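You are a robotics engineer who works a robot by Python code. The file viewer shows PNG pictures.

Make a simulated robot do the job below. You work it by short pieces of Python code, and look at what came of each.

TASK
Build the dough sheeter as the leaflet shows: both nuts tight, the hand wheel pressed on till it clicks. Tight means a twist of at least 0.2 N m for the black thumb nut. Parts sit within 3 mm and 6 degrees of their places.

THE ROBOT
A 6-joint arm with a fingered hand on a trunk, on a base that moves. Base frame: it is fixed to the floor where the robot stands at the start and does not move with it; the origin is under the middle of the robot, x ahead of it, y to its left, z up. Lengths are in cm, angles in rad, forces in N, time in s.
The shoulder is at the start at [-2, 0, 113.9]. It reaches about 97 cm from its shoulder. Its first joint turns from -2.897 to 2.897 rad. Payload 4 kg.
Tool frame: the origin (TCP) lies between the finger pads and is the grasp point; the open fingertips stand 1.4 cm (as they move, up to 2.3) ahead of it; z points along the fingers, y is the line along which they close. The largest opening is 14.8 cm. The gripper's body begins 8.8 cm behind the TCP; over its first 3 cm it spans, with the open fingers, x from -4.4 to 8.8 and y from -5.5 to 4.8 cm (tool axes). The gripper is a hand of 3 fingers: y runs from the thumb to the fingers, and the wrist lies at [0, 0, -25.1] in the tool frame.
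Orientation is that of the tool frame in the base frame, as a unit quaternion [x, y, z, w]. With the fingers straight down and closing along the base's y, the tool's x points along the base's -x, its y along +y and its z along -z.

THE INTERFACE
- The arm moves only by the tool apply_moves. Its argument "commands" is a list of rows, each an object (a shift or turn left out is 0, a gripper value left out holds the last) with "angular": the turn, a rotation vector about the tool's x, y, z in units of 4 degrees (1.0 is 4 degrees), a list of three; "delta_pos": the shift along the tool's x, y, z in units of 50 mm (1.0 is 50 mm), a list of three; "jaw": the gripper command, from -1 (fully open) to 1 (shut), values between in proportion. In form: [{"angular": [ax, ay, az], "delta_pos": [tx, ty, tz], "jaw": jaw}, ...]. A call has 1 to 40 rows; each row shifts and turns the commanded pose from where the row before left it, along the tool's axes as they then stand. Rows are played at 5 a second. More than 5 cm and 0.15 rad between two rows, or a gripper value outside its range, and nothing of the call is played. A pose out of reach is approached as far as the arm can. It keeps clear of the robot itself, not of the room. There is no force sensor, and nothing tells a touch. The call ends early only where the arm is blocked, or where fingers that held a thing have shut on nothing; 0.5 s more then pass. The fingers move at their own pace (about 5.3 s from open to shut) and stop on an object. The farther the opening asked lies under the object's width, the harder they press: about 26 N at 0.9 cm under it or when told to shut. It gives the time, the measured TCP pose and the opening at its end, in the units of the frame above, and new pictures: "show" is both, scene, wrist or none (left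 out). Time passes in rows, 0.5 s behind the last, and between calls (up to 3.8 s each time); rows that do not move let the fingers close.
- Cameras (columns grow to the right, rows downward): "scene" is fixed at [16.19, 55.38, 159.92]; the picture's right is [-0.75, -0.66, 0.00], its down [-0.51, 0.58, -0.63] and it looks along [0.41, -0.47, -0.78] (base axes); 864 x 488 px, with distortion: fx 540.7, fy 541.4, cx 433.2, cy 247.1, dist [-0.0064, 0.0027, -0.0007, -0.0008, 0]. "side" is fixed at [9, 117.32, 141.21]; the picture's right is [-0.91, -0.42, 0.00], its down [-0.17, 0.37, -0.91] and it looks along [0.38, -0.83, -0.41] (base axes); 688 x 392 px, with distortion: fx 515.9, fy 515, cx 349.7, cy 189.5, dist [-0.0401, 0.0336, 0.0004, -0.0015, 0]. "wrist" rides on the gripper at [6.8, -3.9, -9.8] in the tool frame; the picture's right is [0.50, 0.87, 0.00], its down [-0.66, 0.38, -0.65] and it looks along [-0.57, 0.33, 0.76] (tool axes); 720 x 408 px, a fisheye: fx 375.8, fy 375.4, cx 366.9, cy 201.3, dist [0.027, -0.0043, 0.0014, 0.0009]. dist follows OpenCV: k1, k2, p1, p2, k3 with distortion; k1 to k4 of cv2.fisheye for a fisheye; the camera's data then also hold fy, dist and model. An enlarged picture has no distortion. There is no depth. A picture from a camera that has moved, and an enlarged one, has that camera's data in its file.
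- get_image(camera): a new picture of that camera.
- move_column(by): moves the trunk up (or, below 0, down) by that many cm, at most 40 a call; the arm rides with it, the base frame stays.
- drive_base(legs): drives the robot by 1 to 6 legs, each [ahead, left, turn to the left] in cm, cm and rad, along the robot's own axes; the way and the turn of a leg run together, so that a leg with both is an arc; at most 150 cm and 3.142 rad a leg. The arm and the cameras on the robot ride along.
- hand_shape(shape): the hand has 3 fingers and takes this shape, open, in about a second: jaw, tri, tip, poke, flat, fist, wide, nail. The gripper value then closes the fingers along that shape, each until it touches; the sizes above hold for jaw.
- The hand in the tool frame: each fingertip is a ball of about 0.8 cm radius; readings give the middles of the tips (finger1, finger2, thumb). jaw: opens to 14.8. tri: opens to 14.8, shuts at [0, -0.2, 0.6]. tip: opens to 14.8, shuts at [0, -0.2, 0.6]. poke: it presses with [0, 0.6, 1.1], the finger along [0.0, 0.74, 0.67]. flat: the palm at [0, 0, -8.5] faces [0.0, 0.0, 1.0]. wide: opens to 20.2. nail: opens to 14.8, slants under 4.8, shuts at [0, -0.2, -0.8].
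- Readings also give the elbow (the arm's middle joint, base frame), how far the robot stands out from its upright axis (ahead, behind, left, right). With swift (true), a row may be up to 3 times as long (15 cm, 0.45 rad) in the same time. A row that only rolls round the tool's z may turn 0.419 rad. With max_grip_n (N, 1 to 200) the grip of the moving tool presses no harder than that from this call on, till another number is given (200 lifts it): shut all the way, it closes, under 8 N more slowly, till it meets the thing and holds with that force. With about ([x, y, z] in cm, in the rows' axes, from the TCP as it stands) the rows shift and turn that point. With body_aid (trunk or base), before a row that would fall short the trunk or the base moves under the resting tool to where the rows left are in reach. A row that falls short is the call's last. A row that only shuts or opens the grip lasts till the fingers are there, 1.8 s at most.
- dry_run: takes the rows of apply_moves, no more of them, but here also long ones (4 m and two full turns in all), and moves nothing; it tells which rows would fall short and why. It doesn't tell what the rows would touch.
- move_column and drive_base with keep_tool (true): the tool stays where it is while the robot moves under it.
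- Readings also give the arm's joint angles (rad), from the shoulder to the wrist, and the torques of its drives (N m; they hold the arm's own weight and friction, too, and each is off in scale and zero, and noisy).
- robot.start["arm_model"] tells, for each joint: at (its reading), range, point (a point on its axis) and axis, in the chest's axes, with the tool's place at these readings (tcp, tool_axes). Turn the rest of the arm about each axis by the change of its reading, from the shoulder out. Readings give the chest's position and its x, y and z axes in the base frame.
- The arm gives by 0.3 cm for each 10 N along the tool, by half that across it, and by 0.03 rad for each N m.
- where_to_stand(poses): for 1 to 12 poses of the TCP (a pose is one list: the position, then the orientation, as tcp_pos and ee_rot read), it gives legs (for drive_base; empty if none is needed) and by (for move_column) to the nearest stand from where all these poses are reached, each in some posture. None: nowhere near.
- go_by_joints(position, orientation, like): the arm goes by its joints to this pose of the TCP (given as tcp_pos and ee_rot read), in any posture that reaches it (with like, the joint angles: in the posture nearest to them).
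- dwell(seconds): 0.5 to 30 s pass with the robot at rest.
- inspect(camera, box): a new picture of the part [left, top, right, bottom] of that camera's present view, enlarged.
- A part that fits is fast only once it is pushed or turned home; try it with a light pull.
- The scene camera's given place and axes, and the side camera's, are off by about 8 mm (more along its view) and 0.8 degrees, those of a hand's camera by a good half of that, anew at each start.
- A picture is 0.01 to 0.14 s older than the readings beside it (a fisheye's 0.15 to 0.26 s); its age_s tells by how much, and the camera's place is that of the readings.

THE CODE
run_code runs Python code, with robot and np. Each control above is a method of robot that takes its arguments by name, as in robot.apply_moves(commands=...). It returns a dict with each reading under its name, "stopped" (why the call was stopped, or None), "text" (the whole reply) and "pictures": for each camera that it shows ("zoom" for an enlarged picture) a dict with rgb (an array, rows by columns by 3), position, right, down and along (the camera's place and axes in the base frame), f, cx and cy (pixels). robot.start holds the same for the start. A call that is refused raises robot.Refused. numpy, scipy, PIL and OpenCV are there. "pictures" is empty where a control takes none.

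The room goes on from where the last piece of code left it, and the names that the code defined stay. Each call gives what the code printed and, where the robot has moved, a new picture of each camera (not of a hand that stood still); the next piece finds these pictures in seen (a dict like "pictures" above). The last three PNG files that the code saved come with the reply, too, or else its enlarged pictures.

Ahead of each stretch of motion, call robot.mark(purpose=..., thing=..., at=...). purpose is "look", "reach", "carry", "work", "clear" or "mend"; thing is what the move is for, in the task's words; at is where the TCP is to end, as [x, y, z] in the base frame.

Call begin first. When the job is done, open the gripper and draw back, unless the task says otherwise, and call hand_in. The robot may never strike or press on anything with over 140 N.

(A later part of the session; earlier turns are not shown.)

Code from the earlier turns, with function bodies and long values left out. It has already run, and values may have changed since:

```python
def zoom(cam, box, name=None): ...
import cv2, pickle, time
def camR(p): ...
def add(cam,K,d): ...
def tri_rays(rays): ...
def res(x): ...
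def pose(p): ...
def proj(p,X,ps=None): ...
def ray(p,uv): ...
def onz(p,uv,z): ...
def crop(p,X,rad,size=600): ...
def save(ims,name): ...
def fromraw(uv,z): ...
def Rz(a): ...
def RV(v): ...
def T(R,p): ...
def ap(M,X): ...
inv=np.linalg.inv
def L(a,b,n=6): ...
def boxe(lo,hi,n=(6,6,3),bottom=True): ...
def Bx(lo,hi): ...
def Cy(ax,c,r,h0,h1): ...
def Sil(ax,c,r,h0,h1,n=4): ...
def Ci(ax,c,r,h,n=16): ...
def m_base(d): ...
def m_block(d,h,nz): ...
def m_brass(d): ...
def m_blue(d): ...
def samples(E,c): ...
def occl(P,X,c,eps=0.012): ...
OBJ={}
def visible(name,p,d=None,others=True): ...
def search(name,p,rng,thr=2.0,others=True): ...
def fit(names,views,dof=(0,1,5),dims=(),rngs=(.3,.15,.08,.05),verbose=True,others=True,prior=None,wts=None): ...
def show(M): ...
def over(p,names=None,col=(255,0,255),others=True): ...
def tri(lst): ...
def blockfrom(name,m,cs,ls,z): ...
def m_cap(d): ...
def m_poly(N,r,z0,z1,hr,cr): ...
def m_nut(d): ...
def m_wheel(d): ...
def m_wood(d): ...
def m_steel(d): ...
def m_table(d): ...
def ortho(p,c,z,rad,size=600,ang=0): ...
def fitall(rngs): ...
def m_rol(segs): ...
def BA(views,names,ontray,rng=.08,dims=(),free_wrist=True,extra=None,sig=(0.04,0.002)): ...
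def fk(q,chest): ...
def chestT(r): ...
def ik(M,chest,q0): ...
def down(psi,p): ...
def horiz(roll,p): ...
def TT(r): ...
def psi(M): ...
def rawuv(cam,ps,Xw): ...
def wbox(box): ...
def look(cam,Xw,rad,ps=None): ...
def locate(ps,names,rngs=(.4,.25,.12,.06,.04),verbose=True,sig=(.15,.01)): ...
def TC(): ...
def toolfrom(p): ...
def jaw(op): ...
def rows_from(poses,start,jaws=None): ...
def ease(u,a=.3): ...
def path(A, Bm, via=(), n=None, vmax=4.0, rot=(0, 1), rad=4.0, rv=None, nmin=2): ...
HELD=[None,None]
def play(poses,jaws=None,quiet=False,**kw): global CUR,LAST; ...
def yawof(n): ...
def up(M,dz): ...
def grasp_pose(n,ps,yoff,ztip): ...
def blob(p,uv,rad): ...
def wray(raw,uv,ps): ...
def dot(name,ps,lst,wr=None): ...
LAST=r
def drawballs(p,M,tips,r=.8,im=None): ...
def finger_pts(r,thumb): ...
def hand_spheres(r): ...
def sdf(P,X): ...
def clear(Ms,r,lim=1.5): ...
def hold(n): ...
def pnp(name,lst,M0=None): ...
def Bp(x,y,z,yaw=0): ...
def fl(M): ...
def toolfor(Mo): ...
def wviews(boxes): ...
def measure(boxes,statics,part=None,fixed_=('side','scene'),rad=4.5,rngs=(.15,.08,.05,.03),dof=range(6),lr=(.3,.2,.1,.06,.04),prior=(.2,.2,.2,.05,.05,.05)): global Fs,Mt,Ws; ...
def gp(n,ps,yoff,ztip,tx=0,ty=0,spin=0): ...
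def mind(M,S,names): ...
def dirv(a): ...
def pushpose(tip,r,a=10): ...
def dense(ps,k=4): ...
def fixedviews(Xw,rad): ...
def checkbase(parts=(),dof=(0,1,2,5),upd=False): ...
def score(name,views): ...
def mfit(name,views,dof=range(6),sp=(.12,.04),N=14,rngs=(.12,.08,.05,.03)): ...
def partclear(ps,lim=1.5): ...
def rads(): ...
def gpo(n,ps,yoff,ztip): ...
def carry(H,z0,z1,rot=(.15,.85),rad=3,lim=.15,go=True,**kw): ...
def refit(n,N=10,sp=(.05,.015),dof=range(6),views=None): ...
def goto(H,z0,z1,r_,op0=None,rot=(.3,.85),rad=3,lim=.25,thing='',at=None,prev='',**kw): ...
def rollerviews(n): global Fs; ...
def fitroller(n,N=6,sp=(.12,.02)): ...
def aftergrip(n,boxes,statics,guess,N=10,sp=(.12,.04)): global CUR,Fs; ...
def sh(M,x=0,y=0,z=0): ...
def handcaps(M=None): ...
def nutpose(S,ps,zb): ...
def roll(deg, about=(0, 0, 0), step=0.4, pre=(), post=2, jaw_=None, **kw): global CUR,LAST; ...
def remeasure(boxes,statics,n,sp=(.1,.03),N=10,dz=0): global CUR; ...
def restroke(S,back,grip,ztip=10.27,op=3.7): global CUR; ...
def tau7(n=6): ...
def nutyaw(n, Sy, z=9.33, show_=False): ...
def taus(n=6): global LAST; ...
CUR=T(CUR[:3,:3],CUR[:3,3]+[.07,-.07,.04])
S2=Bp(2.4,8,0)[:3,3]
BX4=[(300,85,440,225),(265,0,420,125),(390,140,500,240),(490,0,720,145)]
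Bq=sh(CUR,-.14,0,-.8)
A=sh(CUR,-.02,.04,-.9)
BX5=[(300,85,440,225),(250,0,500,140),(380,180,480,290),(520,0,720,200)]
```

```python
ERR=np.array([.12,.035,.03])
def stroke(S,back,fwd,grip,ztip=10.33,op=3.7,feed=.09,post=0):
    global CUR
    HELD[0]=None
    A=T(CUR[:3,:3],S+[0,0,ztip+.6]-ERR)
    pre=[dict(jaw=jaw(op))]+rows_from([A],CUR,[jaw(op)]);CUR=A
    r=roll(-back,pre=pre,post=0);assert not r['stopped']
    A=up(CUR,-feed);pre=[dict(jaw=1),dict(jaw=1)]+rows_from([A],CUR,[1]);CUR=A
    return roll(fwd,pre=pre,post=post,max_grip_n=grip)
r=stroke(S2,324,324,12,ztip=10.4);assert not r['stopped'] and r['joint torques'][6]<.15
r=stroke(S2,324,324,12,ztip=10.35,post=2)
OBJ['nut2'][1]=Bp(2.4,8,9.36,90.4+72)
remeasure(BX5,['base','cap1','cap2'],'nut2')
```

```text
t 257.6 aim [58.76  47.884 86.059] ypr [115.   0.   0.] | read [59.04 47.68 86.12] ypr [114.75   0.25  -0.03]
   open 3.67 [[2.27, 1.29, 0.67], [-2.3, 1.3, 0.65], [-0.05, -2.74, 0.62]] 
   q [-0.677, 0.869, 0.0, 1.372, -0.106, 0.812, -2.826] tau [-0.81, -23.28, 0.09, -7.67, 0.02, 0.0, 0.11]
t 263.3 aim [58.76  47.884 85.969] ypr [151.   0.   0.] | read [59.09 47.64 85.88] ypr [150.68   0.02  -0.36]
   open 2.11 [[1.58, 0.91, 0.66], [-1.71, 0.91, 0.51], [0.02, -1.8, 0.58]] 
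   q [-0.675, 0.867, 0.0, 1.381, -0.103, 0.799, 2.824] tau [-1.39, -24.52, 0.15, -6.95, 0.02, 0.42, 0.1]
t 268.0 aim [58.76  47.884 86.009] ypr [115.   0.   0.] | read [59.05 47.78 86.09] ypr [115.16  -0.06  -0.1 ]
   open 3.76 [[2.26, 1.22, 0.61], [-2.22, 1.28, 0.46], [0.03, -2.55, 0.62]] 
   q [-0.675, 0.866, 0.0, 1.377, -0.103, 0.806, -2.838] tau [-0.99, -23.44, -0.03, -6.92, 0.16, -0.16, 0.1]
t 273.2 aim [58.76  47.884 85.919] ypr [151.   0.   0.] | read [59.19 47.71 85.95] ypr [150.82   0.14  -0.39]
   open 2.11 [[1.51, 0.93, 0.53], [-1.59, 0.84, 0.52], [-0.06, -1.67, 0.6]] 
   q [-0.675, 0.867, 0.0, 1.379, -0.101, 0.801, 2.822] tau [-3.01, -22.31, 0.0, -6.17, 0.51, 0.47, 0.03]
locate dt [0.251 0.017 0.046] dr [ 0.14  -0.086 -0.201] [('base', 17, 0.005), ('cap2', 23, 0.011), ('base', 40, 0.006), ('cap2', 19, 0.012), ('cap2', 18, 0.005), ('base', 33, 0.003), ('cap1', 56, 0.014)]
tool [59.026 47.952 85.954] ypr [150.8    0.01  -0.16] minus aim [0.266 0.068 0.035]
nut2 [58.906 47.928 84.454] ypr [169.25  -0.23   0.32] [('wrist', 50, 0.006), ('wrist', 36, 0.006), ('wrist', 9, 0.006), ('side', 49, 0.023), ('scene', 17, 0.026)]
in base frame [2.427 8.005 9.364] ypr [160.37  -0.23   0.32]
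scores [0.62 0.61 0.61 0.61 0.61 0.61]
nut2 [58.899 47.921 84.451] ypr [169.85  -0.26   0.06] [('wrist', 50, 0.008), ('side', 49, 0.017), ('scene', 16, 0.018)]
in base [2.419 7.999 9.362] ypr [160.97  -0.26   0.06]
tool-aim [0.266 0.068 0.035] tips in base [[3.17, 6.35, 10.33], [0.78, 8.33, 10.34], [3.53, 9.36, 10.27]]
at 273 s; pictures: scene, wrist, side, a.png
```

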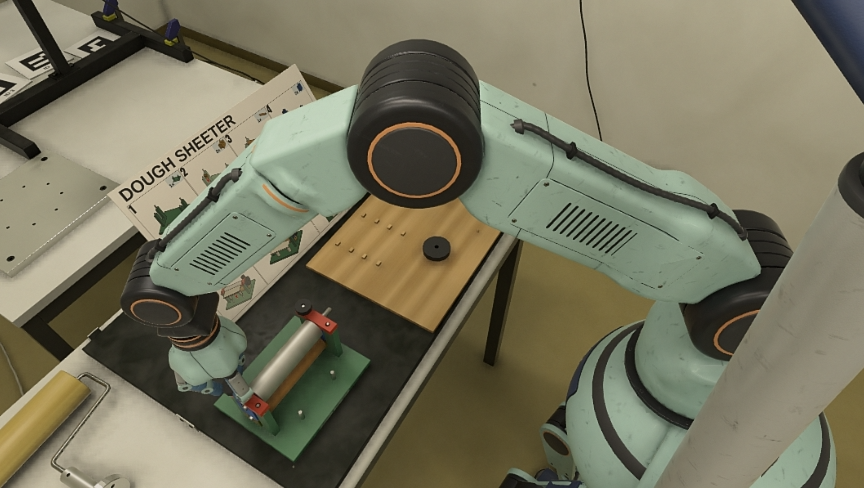

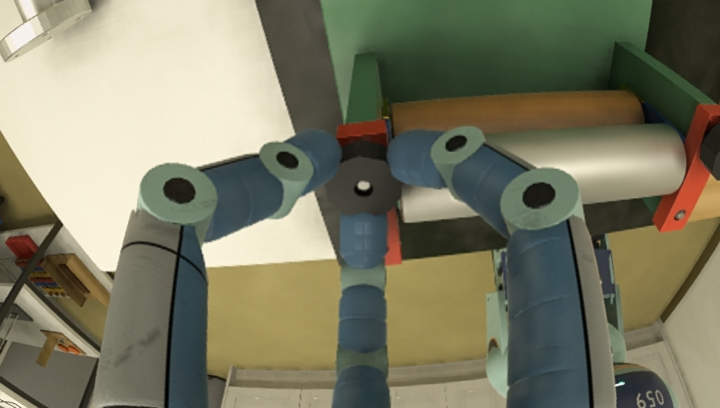

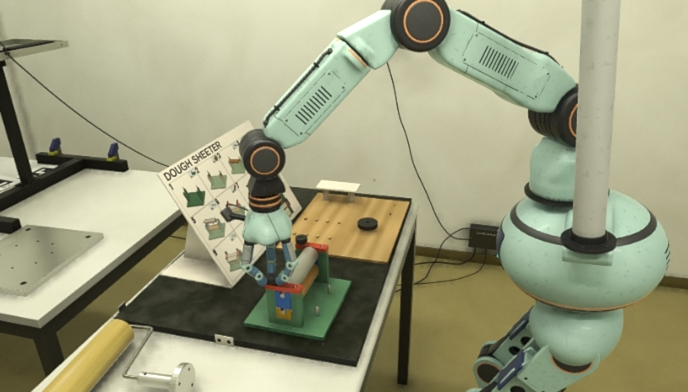

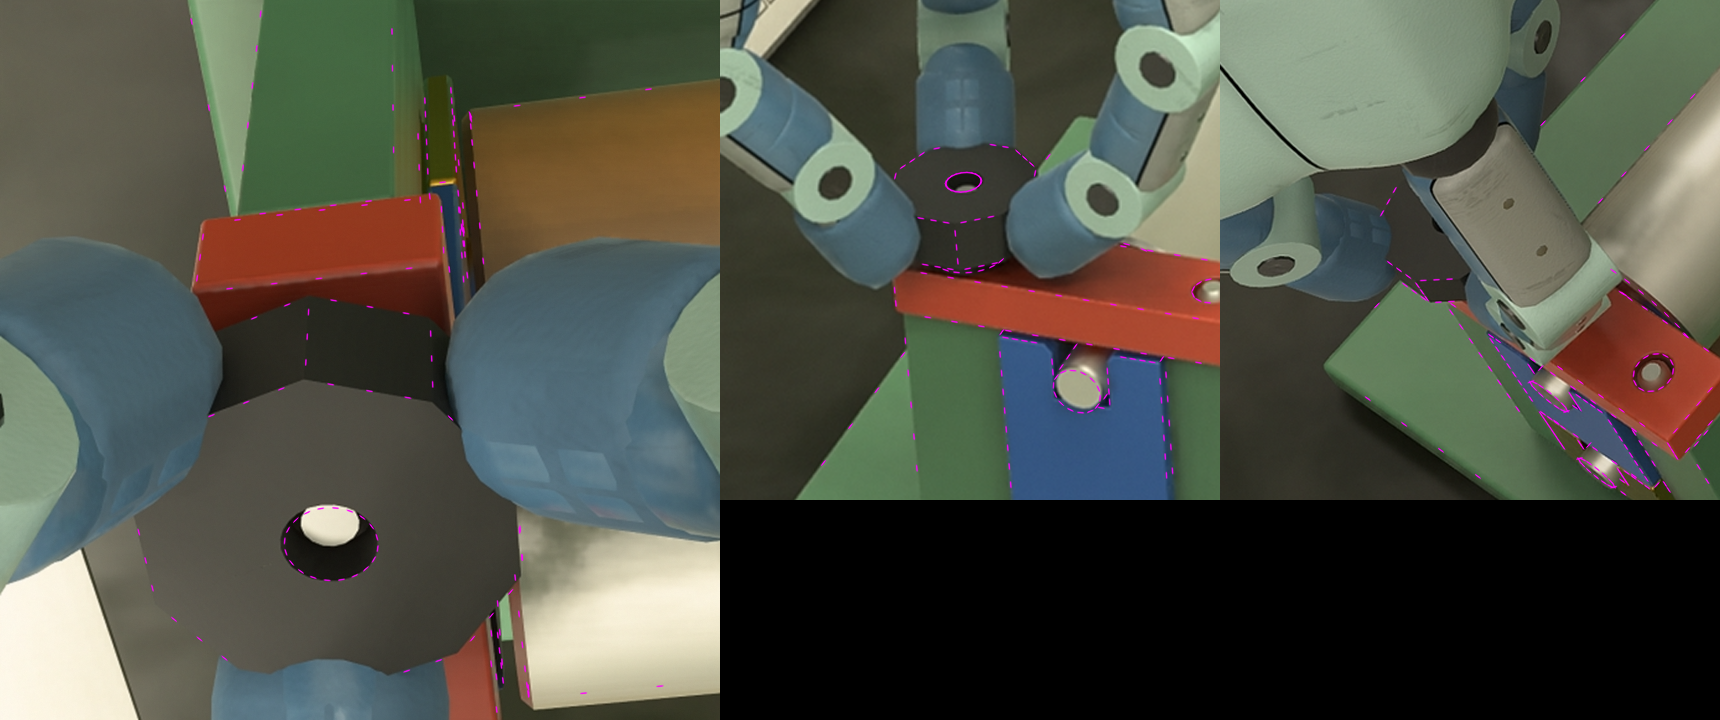

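```python
print([ (j['range']) for j in robot.start['arm_model']['joints']] if isinstance(robot.start['arm_model'],dict) and 'joints' in robot.start['arm_model'] else robot.start['arm_model'])
for rl in (-60,-90,-120):
    Gw=grasp_pose('wheel',rl+8.87,0,1.08);Hw=horiz(rl,Bp(0,-14.5,7.47)[:3,3])
    ps=path(Gw,Hw,via=[[*Gw[:2,3],86],Bp(0,-20,9)[:3,3]],rot=(.1,.9))+[horiz(rl,Bp(0,-11.3,7.47)[:3,3])]
    q=[.15,.8,0,1.8,0,.4,-np.radians(rl+8.87)-1.7];print('roll',rl,len(ps))
    for i,p in enumerate([Gw]+ps):
        q,e=ik(p,chestT(LAST),q)
        if i%2==0 or i>=len(ps)-1: print('  ',np.round(q,2),round(e,4))
```

```text
{'at': [0.16668, -0.07487, 0.0, 2.09649, 0.02304, 1.00374, -1.74865], 'range': [[-2.86234, 2.86234], [-1.46608, 2.05949], [0.0, 0.0], [0.03491, 2.56563], [-2.86234, 2.86234], [-2.00713, 2.00713], [-3.00197, 3.00197]], 'point': [[3.0, 0.0, -16.75], [3.0, 0.0, 0.0], [2.17, 0.14, 11.2], [3.98, -0.16, 37.62], [15.43, -2.09, 36.22], [36.29, -5.6, 25.98], [37.11, -5.6, 19.03]], 'axis': [[0.0, 0.0, -1.0], [0.166, 0.9861, 0.0], [0.0, 0.0, 0.0], [0.166, 0.9861, 0.0], [0.8876, -0.1494, -0.4357], [0.1758, 0.9842, 0.0208], [0.1177, -0.0001, -0.993]], 'slides': [False, False, False, False, False, False, False], 'tcp': [39.24, -5.6, 1.09], 'tool_axes': [[-0.993, 0.0001, -0.1177], [0.0001, 1.0, 0.0], [0.1177, -0.0001, -0.993]]}
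roll -60 17
   [ 0.15  0.81  0.    1.9   0.06  0.31 -0.88] 0.0
   [ 0.15  0.79  0.    1.91  0.07  0.33 -0.9 ] 0.0
   [ 0.25  0.74  0.    1.87  0.44  0.54 -1.32] 0.0
   [ 0.33  0.75  0.    1.78  0.64  0.86 -1.52] 0.0
   [ 0.32  0.87  0.    1.68  0.82  1.1  -1.63] 0.0
   [ 0.29  1.03  0.    1.56  0.99  1.32 -1.7 ] 0.0
   [ 0.24  1.21  0.    1.43  1.14  1.54 -1.74] 0.0
   [ 0.19  1.35  0.    1.33  1.25  1.7  -1.77] 0.0
   [ 0.17  1.35  0.    1.33  1.27  1.69 -1.78] 0.0
   [ 0.12  1.34  0.    1.38  1.32  1.66 -1.8 ] 0.0
roll -90 17
   [ 0.15  0.81  0.    1.9   0.06  0.31 -0.36] 0.0
   [ 0.15  0.79  0.    1.91  0.07  0.33 -0.38] 0.0
   [ 0.25  0.74  0.    1.87  0.44  0.54 -0.8 ] 0.0
   [ 0.33  0.75  0.    1.78  0.64  0.86 -1.  ] 0.0
   [ 0.32  0.87  0.    1.68  0.82  1.1  -1.1 ] 0.0
   [ 0.29  1.03  0.    1.56  0.99  1.32 -1.18] 0.0
   [ 0.24  1.21  0.    1.43  1.14  1.54 -1.22] 0.0
   [ 0.19  1.35  0.    1.33  1.25  1.7  -1.25] 0.0
   [ 0.17  1.35  0.    1.33  1.27  1.69 -1.26] 0.0
   [ 0.12  1.34  0.    1.38  1.32  1.66 -1.28] 0.0
roll -120 17
   [0.15 0.81 0.   1.9  0.06 0.31 0.16] 0.0
   [0.15 0.79 0.   1.91 0.07 0.33 0.15] 0.0
   [ 0.25  0.74  0.    1.87  0.44  0.54 -0.27] 0.0
   [ 0.33  0.75  0.    1.78  0.64  0.86 -0.47] 0.0
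   [ 0.32  0.87  0.    1.68  0.82  1.1  -0.58] 0.0
   [ 0.29  1.03  0.    1.56  0.99  1.32 -0.65] 0.0
   [ 0.24  1.21  0.    1.43  1.14  1.54 -0.7 ] 0.0
   [ 0.19  1.35  0.    1.33  1.25  1.7  -0.72] 0.0
   [ 0.17  1.35  0.    1.33  1.27  1.69 -0.73] 0.0
   [ 0.12  1.34  0.    1.38  1.32  1.66 -0.75] 0.0
at 273 s; pictures: none, as the robot has not moved
```

```python
ERR=np.array([.16,.04,.03])
r=stroke(S2,288,115,200,ztip=10.33,feed=.09,post=2)
y0=nutyaw('nut2',8)[0];print(y0)
assert not r['stopped'] and r['joint torques'][6]<.2
r=roll(60,step=.08,post=4)
print(nutyaw('nut2',8,show_=True))
```

```text
t 277.5 aim [58.72  47.879 85.989] ypr [79.  0.  0.] | read [58.98 47.66 86.17] ypr [79.04 -0.25 -0.06]
   open 3.76 [[2.22, 1.28, 0.61], [-2.28, 1.32, 0.54], [-0.05, -2.59, 0.66]] 
   q [-0.675, 0.864, 0.0, 1.379, -0.099, 0.806, -2.21] tau [-0.93, -22.98, 0.0, -6.91, -0.02, -0.15, 0.08]
t 280.8 aim [58.72  47.879 85.899] ypr [-36.   0.   0.] | read [59.   47.64 85.97] ypr [-36.36  -0.11   0.04]
   open 2.25 [[1.52, 0.88, 0.52], [-1.68, 0.88, 0.5], [0.1, -1.75, 0.53]] 
   q [-0.677, 0.867, 0.0, 1.375, -0.103, 0.81, -0.194] tau [-1.98, -23.12, 0.23, -6.84, 0.41, -0.19, 0.03]
19.52
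t 285.1 aim [58.72  47.879 85.899] ypr [-96.   0.   0.] | read [58.86 47.93 85.97] ypr [-96.24   0.33   0.14]
   open 2.25 [[1.42, 0.73, 0.57], [-1.54, 1.24, 0.45], [0.0, -1.55, 0.47]] 
   q [-0.677, 0.867, 0.0, 1.379, -0.098, 0.803, 0.85] tau [2.37, -22.64, 0.02, -6.53, -0.71, 0.61, 0.2]
(np.float64(33.44), np.float64(0.89))
at 285 s; pictures: scene, wrist, side, a.png
```

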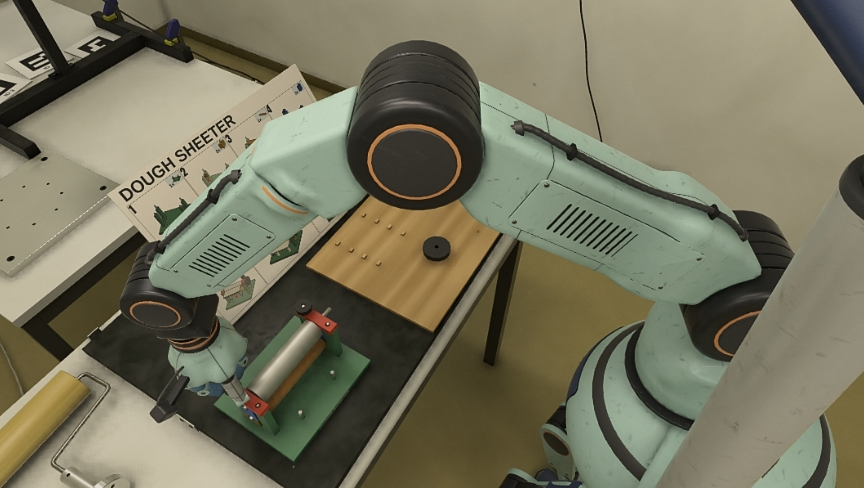

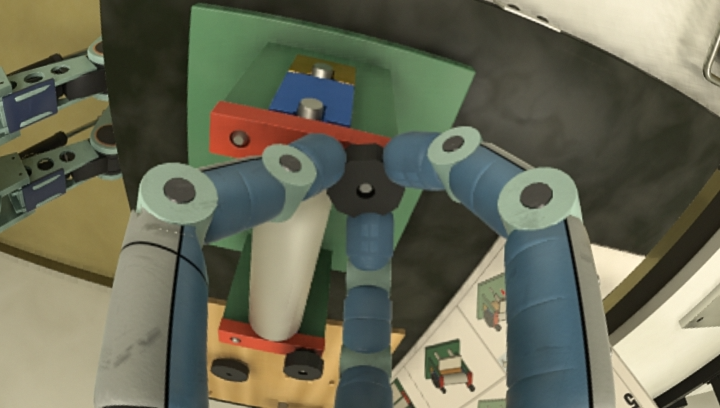

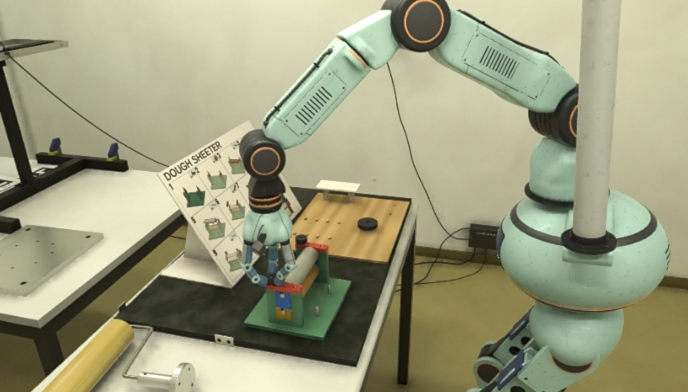

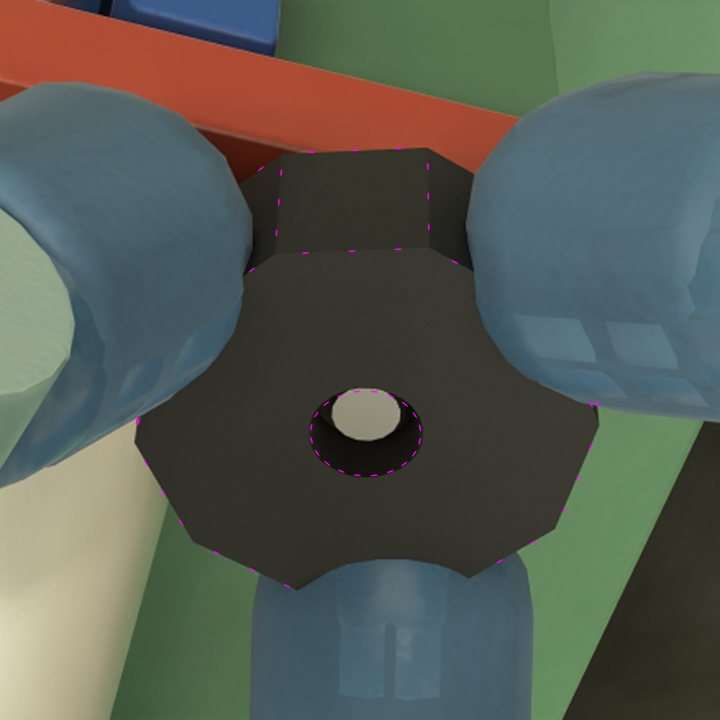

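```python
r=roll(28,step=.06,post=4)
v=taus(2);print(nutyaw('nut2',8,show_=True))
```

```text
t 288.4 aim [58.72  47.879 85.899] ypr [-124.    0.    0.] | read [58.95 48.08 85.95] ypr [-123.64    0.2     0.11]
   open 2.25 [[1.42, 0.73, 0.57], [-1.56, 1.07, 0.44], [0.0, -1.55, 0.47]] 
   q [-0.679, 0.869, 0.0, 1.372, -0.103, 0.808, 1.333] tau [2.16, -23.33, -0.06, -5.72, -0.46, 1.37, 0.44]
tau7 [0.46 0.44] mean [  2.145 -23.265  -0.055  -5.825  -0.435   1.37    0.45 ] [[1.42, 0.73, 0.57], [-1.56, 1.07, 0.44], [0.0, -1.55, 0.47]] 2.25
(np.float64(35.07), np.float64(0.76))
at 289 s; pictures: scene, wrist, side, a.png
```

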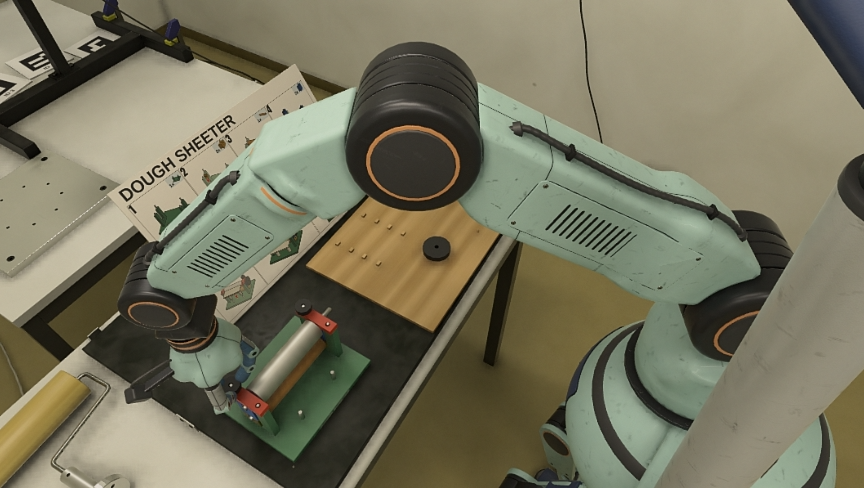

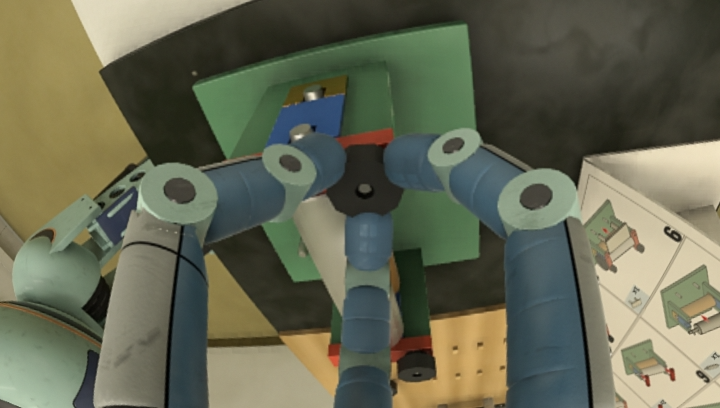

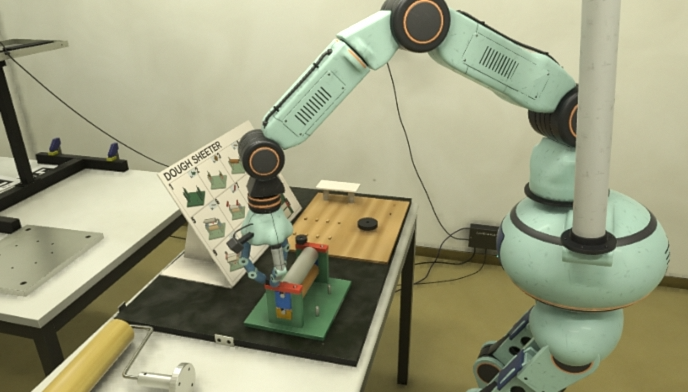

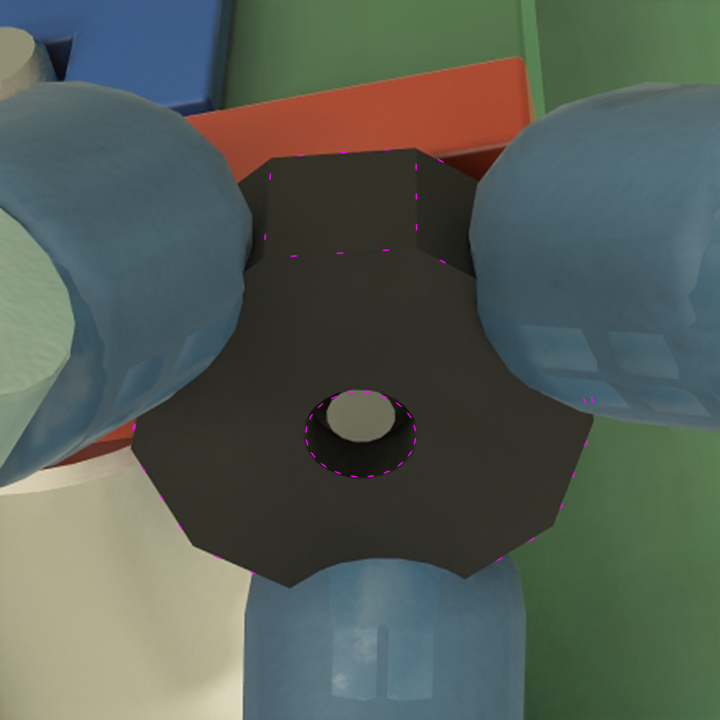

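```python
a2=np.degrees(np.arctan2(OBJ['nut2'][1][1,0],OBJ['nut2'][1][0,0]))-8.87
OBJ['nut2'][1]=Bp(2.4,8,9.31,a2);HELD[0]=None
for rl in (-60,-120):
    M=horiz(rl,Bp(0,-11.3,7.47)[:3,3])
    for r_ in (3.35,4.3):
        S=hand_spheres(r_);print(rl,r_,'lowest',(ap(M,S[:,:3])[:,2]-S[:,3]).min().round(2),clear(M,r_,3))
G=grasp_pose('wheel',yawof('wheel')+90-6*360/14,0,1.15);H=up(G,2.0);print(psi(G),clear(G,4.15))
goto(H,CUR[2,3]+4.5,H[2,3]+11,4.2,op0=3.9,rot=(.2,.85),thing='hand wheel',at=G,prev='black thumb nut',lim=-.1,rad=4)
```

```text
-60 3.35 lowest 77.56 {'base': (1.29, 'th'), 'blue2': (1.35, 'f2'), 'brass1': (1.82, 'th'), 'cap1': (1.55, 'f1'), 'nut1': (1.5, 'f1'), 'wheel': (1.76, 'body'), 'wood': (2.6, 'th'), 'steel': (2.05, 'f2')}
-60 4.3 lowest 77.56 {'base': (1.29, 'th'), 'blue2': (1.92, 'f2'), 'brass1': (2.11, 'th'), 'cap1': (2.25, 'f1'), 'nut1': (1.7, 'f1'), 'wheel': (1.76, 'body'), 'steel': (3.0, 'f2')}
-120 3.35 lowest 75.77 {'base': (1.45, 'th'), 'blue2': (0.95, 'f2'), 'brass1': (0.99, 'f2'), 'cap1': (0.98, 'f1'), 'nut1': (0.76, 'f1'), 'wheel': (1.76, 'body'), 'wood': (0.67, 'f2'), 'steel': (2.07, 'f2')}
-120 4.3 lowest 75.34 {'base': (1.58, 'f2'), 'blue2': (1.29, 'f2'), 'brass1': (0.92, 'f2'), 'cap1': (1.01, 'f1'), 'nut1': (0.89, 'f1'), 'wheel': (1.76, 'body'), 'wood': (0.67, 'f2')}
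[57.874  2.893 76.476] ypr [-116.54    0.      0.  ] {'wheel': (0.61, 'th')}
21 {'cap2': (1.41, 'th'), 'wheel': (1.26, 'f2'), 'steel': (0.54, 'f2')}
t 295.3 aim [57.874  2.893 78.476] ypr [-116.54    0.      0.  ] | read [57.96  2.76 78.46] ypr [-117.07    0.16   -0.04]
   open 6.71 [[3.58, 2.12, 0.65], [-3.65, 2.09, 0.57], [0.0, -4.21, 0.59]] 
   q [0.152, 0.766, 0.0, 1.915, 0.063, 0.344, 0.26] tau [0.65, -20.06, 0.1, -4.41, 0.12, -0.11, 0.03]
at 295 s; pictures: scene, wrist, side
```

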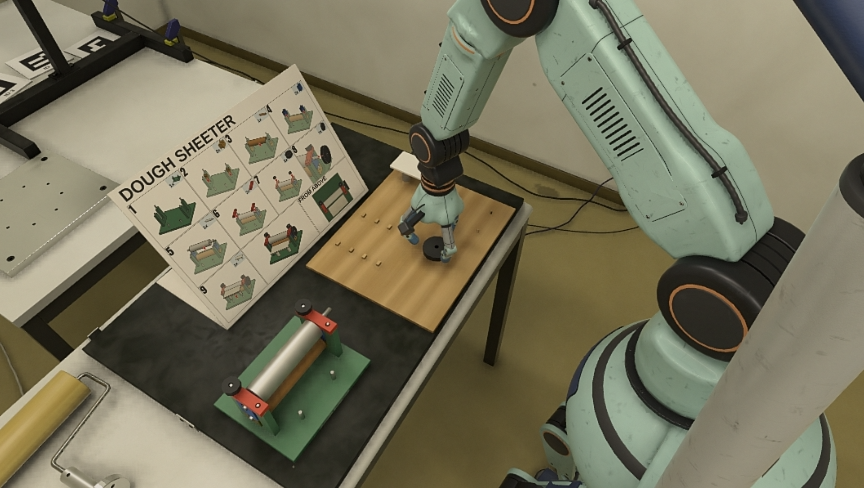

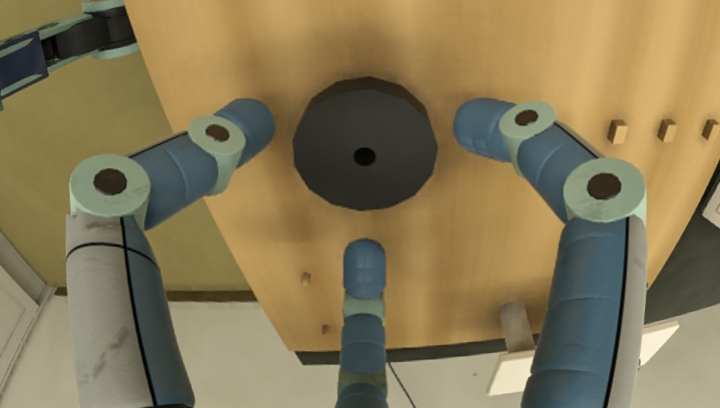

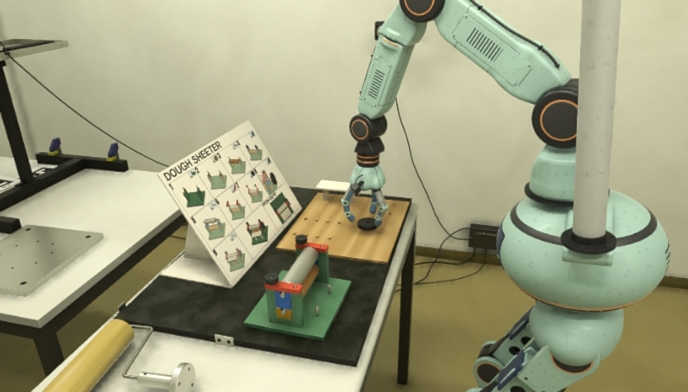

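```python
measure([(280,60,450,225),(470,290,690,408)],['wheel','table'])
vs=checkbase(['nut1','nut2','cap1','cap2'])
z1=zoom('scene',[295,125,375,235]);z2=zoom('side',[235,150,305,230]);z3=zoom('scene',[255,215,315,270])
save([z1,z2,z3],'a.png')
```

```text
locate dt [ 0.059  0.153 -0.06 ] dr [-0.035  0.187 -0.355] [('wheel', 92, 0.004), ('table', 57, 0.013)]
tool [57.852  3.039 78.42 ] ypr [-116.89   -0.12   -0.15] minus aim [-0.022  0.146 -0.055]
base [57.753 39.642 75.089] ypr [8.92 0.   0.  ] [('scene', 43, 0.015), ('side', 46, 0.012), ('scene', 61, 0.009), ('side', 93, 0.011)]
base moved [ 0.009 -0.004  0.   ] ypr [0.04 0.   0.  ]
nut1 [61.346 32.108 84.418] ypr [40.75  0.    0.  ] [('scene', 84, 0.003), ('side', 89, 0.007)]
   nut1 in base [ 2.382 -8.     9.329] ypr [31.83  0.    0.  ]
nut2 [58.886 47.904 84.422] ypr [20.33  0.    0.  ] [('side', 91, 0.004), ('scene', 86, 0.003), ('side', 91, 0.004)]
   nut2 in base [2.401 7.987 9.333] ypr [11.41  0.    0.  ]
cap1 [58.97  31.766 83.423] ypr [8.11 0.   0.  ] [('scene', 55, 0.004), ('side', 56, 0.008)]
   cap1 in base [-0.018 -7.969  8.334] ypr [-0.81  0.    0.  ]
cap2 [56.527 47.516 83.429] ypr [8.67 0.   0.  ] [('side', 61, 0.01), ('scene', 57, 0.008), ('side', 66, 0.01)]
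   cap2 in base [0.01  7.969 8.339] ypr [-0.24  0.    0.  ]
at 295 s; pictures: none, as the robot has not moved
```

```python
vs=fixedviews(Bp(0,-9,7.4)[:3,3],4)+fixedviews(Bp(0,8,7.4)[:3,3],4)
fit('steel',vs,(0,1,2,3,5),rngs=(.12,.08,.05));print(show(inv(OBJ['base'][1])@OBJ['steel'][1]))
print('tip',ap(inv(OBJ['base'][1])@OBJ['steel'][1],[0,-11.13,0]))
save([cv2.resize(z['rgb'],None,fx=1.01,fy=1.01) for z in (z1,z2,z3)],'b.png')
save([over(crop(p,Bp(0,-10,7.4)[:3,3],2.5,600)) for p in vs[:2]]+[over(crop(vs[3],Bp(0,9,7.4)[:3,3],2.5,600))],'a.png')
```

```text
steel [57.645 39.582 82.706] ypr [ 9.02  0.05 -0.32] [('scene', 50, 0.019), ('side', 32, 0.005), ('scene', 49, 0.014), ('side', 48, 0.007)]
[-0.107 -0.047  7.616] ypr [ 0.14  0.05 -0.32]
tip [ -0.078 -11.177   7.678]
at 295 s; pictures: a.png
```

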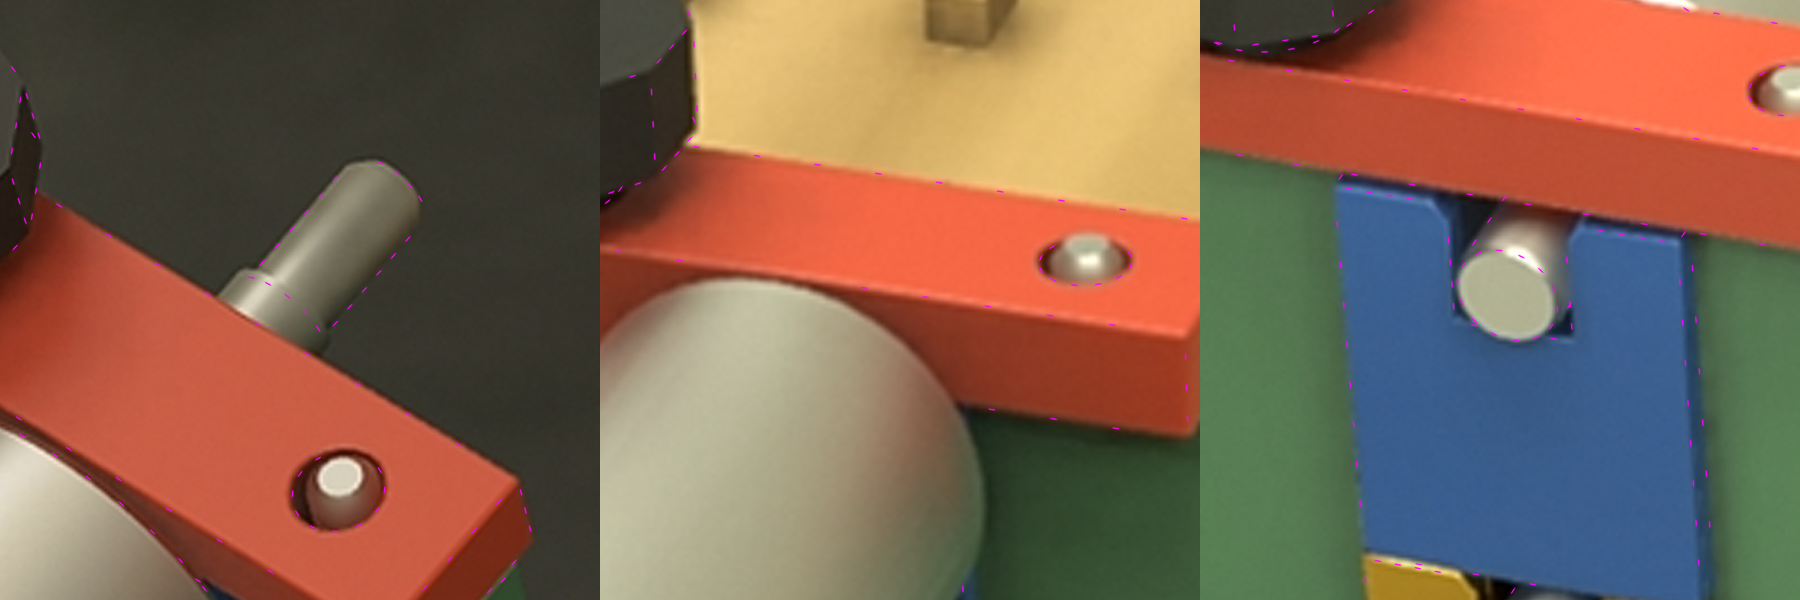

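```python
for n in ('blue1','blue2','brass1','brass2','wood'): print(n,show(inv(OBJ['base'][1])@OBJ[n][1]))
```

```text
blue1 [-0.047  7.95   4.351] ypr [0.05 0.   0.  ]
blue2 [ 0.043 -8.013  4.349] ypr [0.31 0.   0.  ]
brass1 [-0.016 -8.028  1.933] ypr [179.99   0.     0.  ]
brass2 [-0.047  7.963  1.959] ypr [179.58   0.     0.  ]
wood [-0.064 -0.036  3.671] ypr [0.2 0.  0. ]
at 295 s; pictures: none, as the robot has not moved
```

View /workdir/runs/start0/b.png

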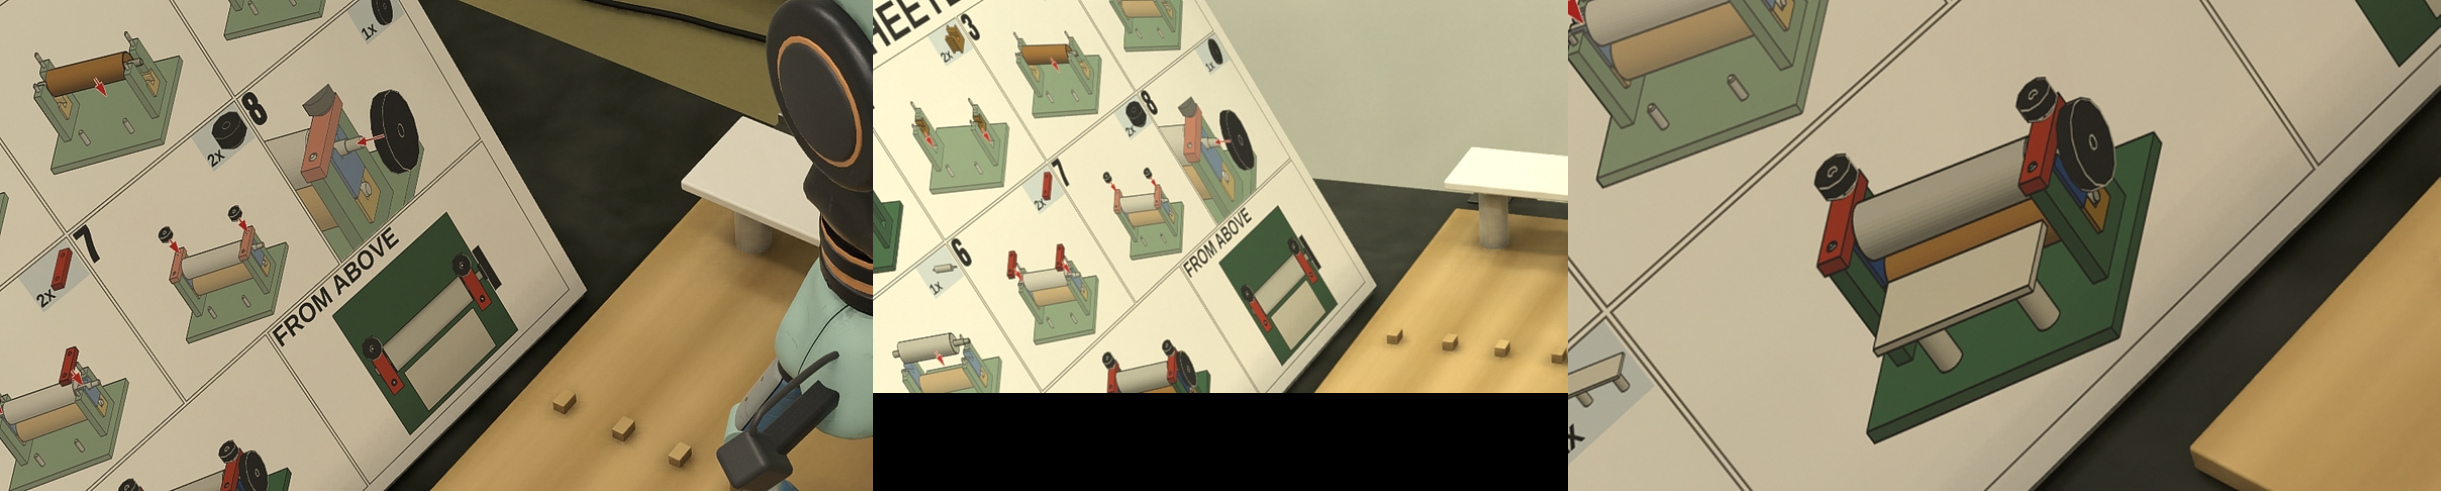

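```python
OBJ['steel'][1]=Bp(0,-.07,7.5,.2);fit('steel',vs,(0,1,5),rngs=(.12,.08,.05));print(show(inv(OBJ['base'][1])@OBJ['steel'][1]))
ST=OBJ.pop('steel')
OBJ['endL']=[lambda d:([Cy(1,[0,0,0],.49,-1,0)],[Ci(1,[0,0,0],.49,0,40),Sil(1,[0,0,0],.49,-.8,0,6)]),Bp(0,9.1,7.5)]
OBJ['endR']=[lambda d:([Cy(1,[0,0,0],.4,0,1.45)],[Sil(1,[0,0,0],.4,0.1,1.4,14),Ci(1,[0,0,0],.4,0,20)]),Bp(0,-11.2,7.5)]
fit('endL',vs[2:],(0,1,2),rngs=(.12,.08,.05,.03));print(show(inv(OBJ['base'][1])@OBJ['endL'][1]))
fit('endR',vs[:1],(0,1),rngs=(.12,.08,.05,.03));print(show(inv(OBJ['base'][1])@OBJ['endR'][1]))
save([over(crop(vs[0],Bp(0,-10.3,7.4)[:3,3],1.6,600))]+[over(crop(p,Bp(0,9,7.4)[:3,3],1.6,600)) for p in vs[2:]],'a.png')
OBJ.pop('endL');ER=OBJ.pop('endR');OBJ['steel']=ST
```

```text
steel [57.716 39.553 82.589] ypr [9.16 0.   0.  ] [('scene', 49, 0.013), ('side', 32, 0.007), ('scene', 50, 0.012), ('side', 48, 0.01)]
[-0.041 -0.086  7.5  ] ypr [0.28 0.   0.  ]
endL [56.208 48.617 82.678] ypr [8.87 0.   0.  ] [('scene', 45, 0.01), ('side', 49, 0.023)]
[-0.133  9.102  7.589] ypr [0. 0. 0.]
endR [59.494 28.538 82.589] ypr [8.87 0.   0.  ] [('scene', 39, 0.014)]
[  0.016 -11.244   7.5  ] ypr [0. 0. 0.]
at 295 s; pictures: a.png
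```

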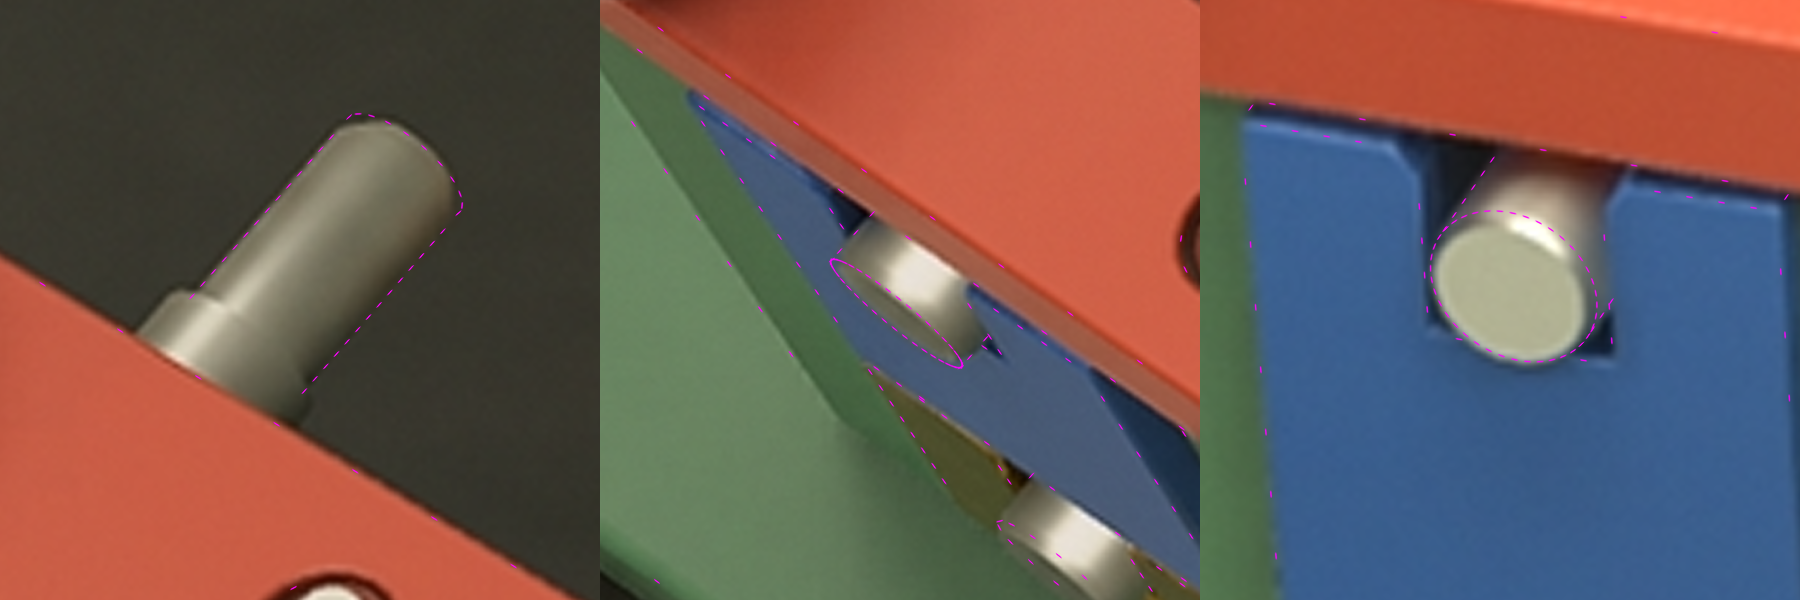

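```python
CUR=T(CUR[:3,:3],CUR[:3,3]+[-.02,.07,-.04])
play(path(CUR,G,n=4),jaw(6.2),quiet=True)
play([G]*4,[jaw(6.2),1,1,1],max_grip_n=14)
aftergrip('wheel',[(260,70,470,280),(470,290,720,408)],['table'],inv(G)@OBJ['wheel'][1])
print(show(HELD[1]))
```

```text
t 298.1 aim [57.874  2.893 76.476] ypr [-116.54    0.      0.  ] | read [57.97  2.76 76.58] ypr [-117.07    0.16   -0.04]
   open 5.21 [[2.91, 1.66, 0.53], [-2.82, 1.75, 0.5], [0.0, -3.19, 0.42]] 
   q [0.154, 0.813, 0.0, 1.897, 0.07, 0.314, 0.251] tau [0.84, -20.07, 0.07, -4.27, 0.07, -0.04, -0.01]
locate dt [-0.01  -0.186  0.227] dr [ 0.69   0.258 -0.1  ] [('table', 51, 0.007)]
tool [57.806  2.825 76.607] ypr [-116.64    0.5    -0.54] minus aim [-0.068 -0.068  0.131]
scores [0.53 0.53 0.53 0.53 0.52 0.52]
wheel [57.86   2.919 74.815] ypr [-48.9   -0.19  -0.11] [('wrist', 25, 0.03), ('scene', 57, 0.005), ('side', 58, 0.003)]
[[ 0.467  3.22   1.276]
 [ 2.721 -2.049  1.237]
 [-2.917 -1.312  1.409]]
[0.092 0.023 1.792] ypr [112.26   0.88 179.62]
at 298 s; pictures: scene, wrist, side, a.png
```

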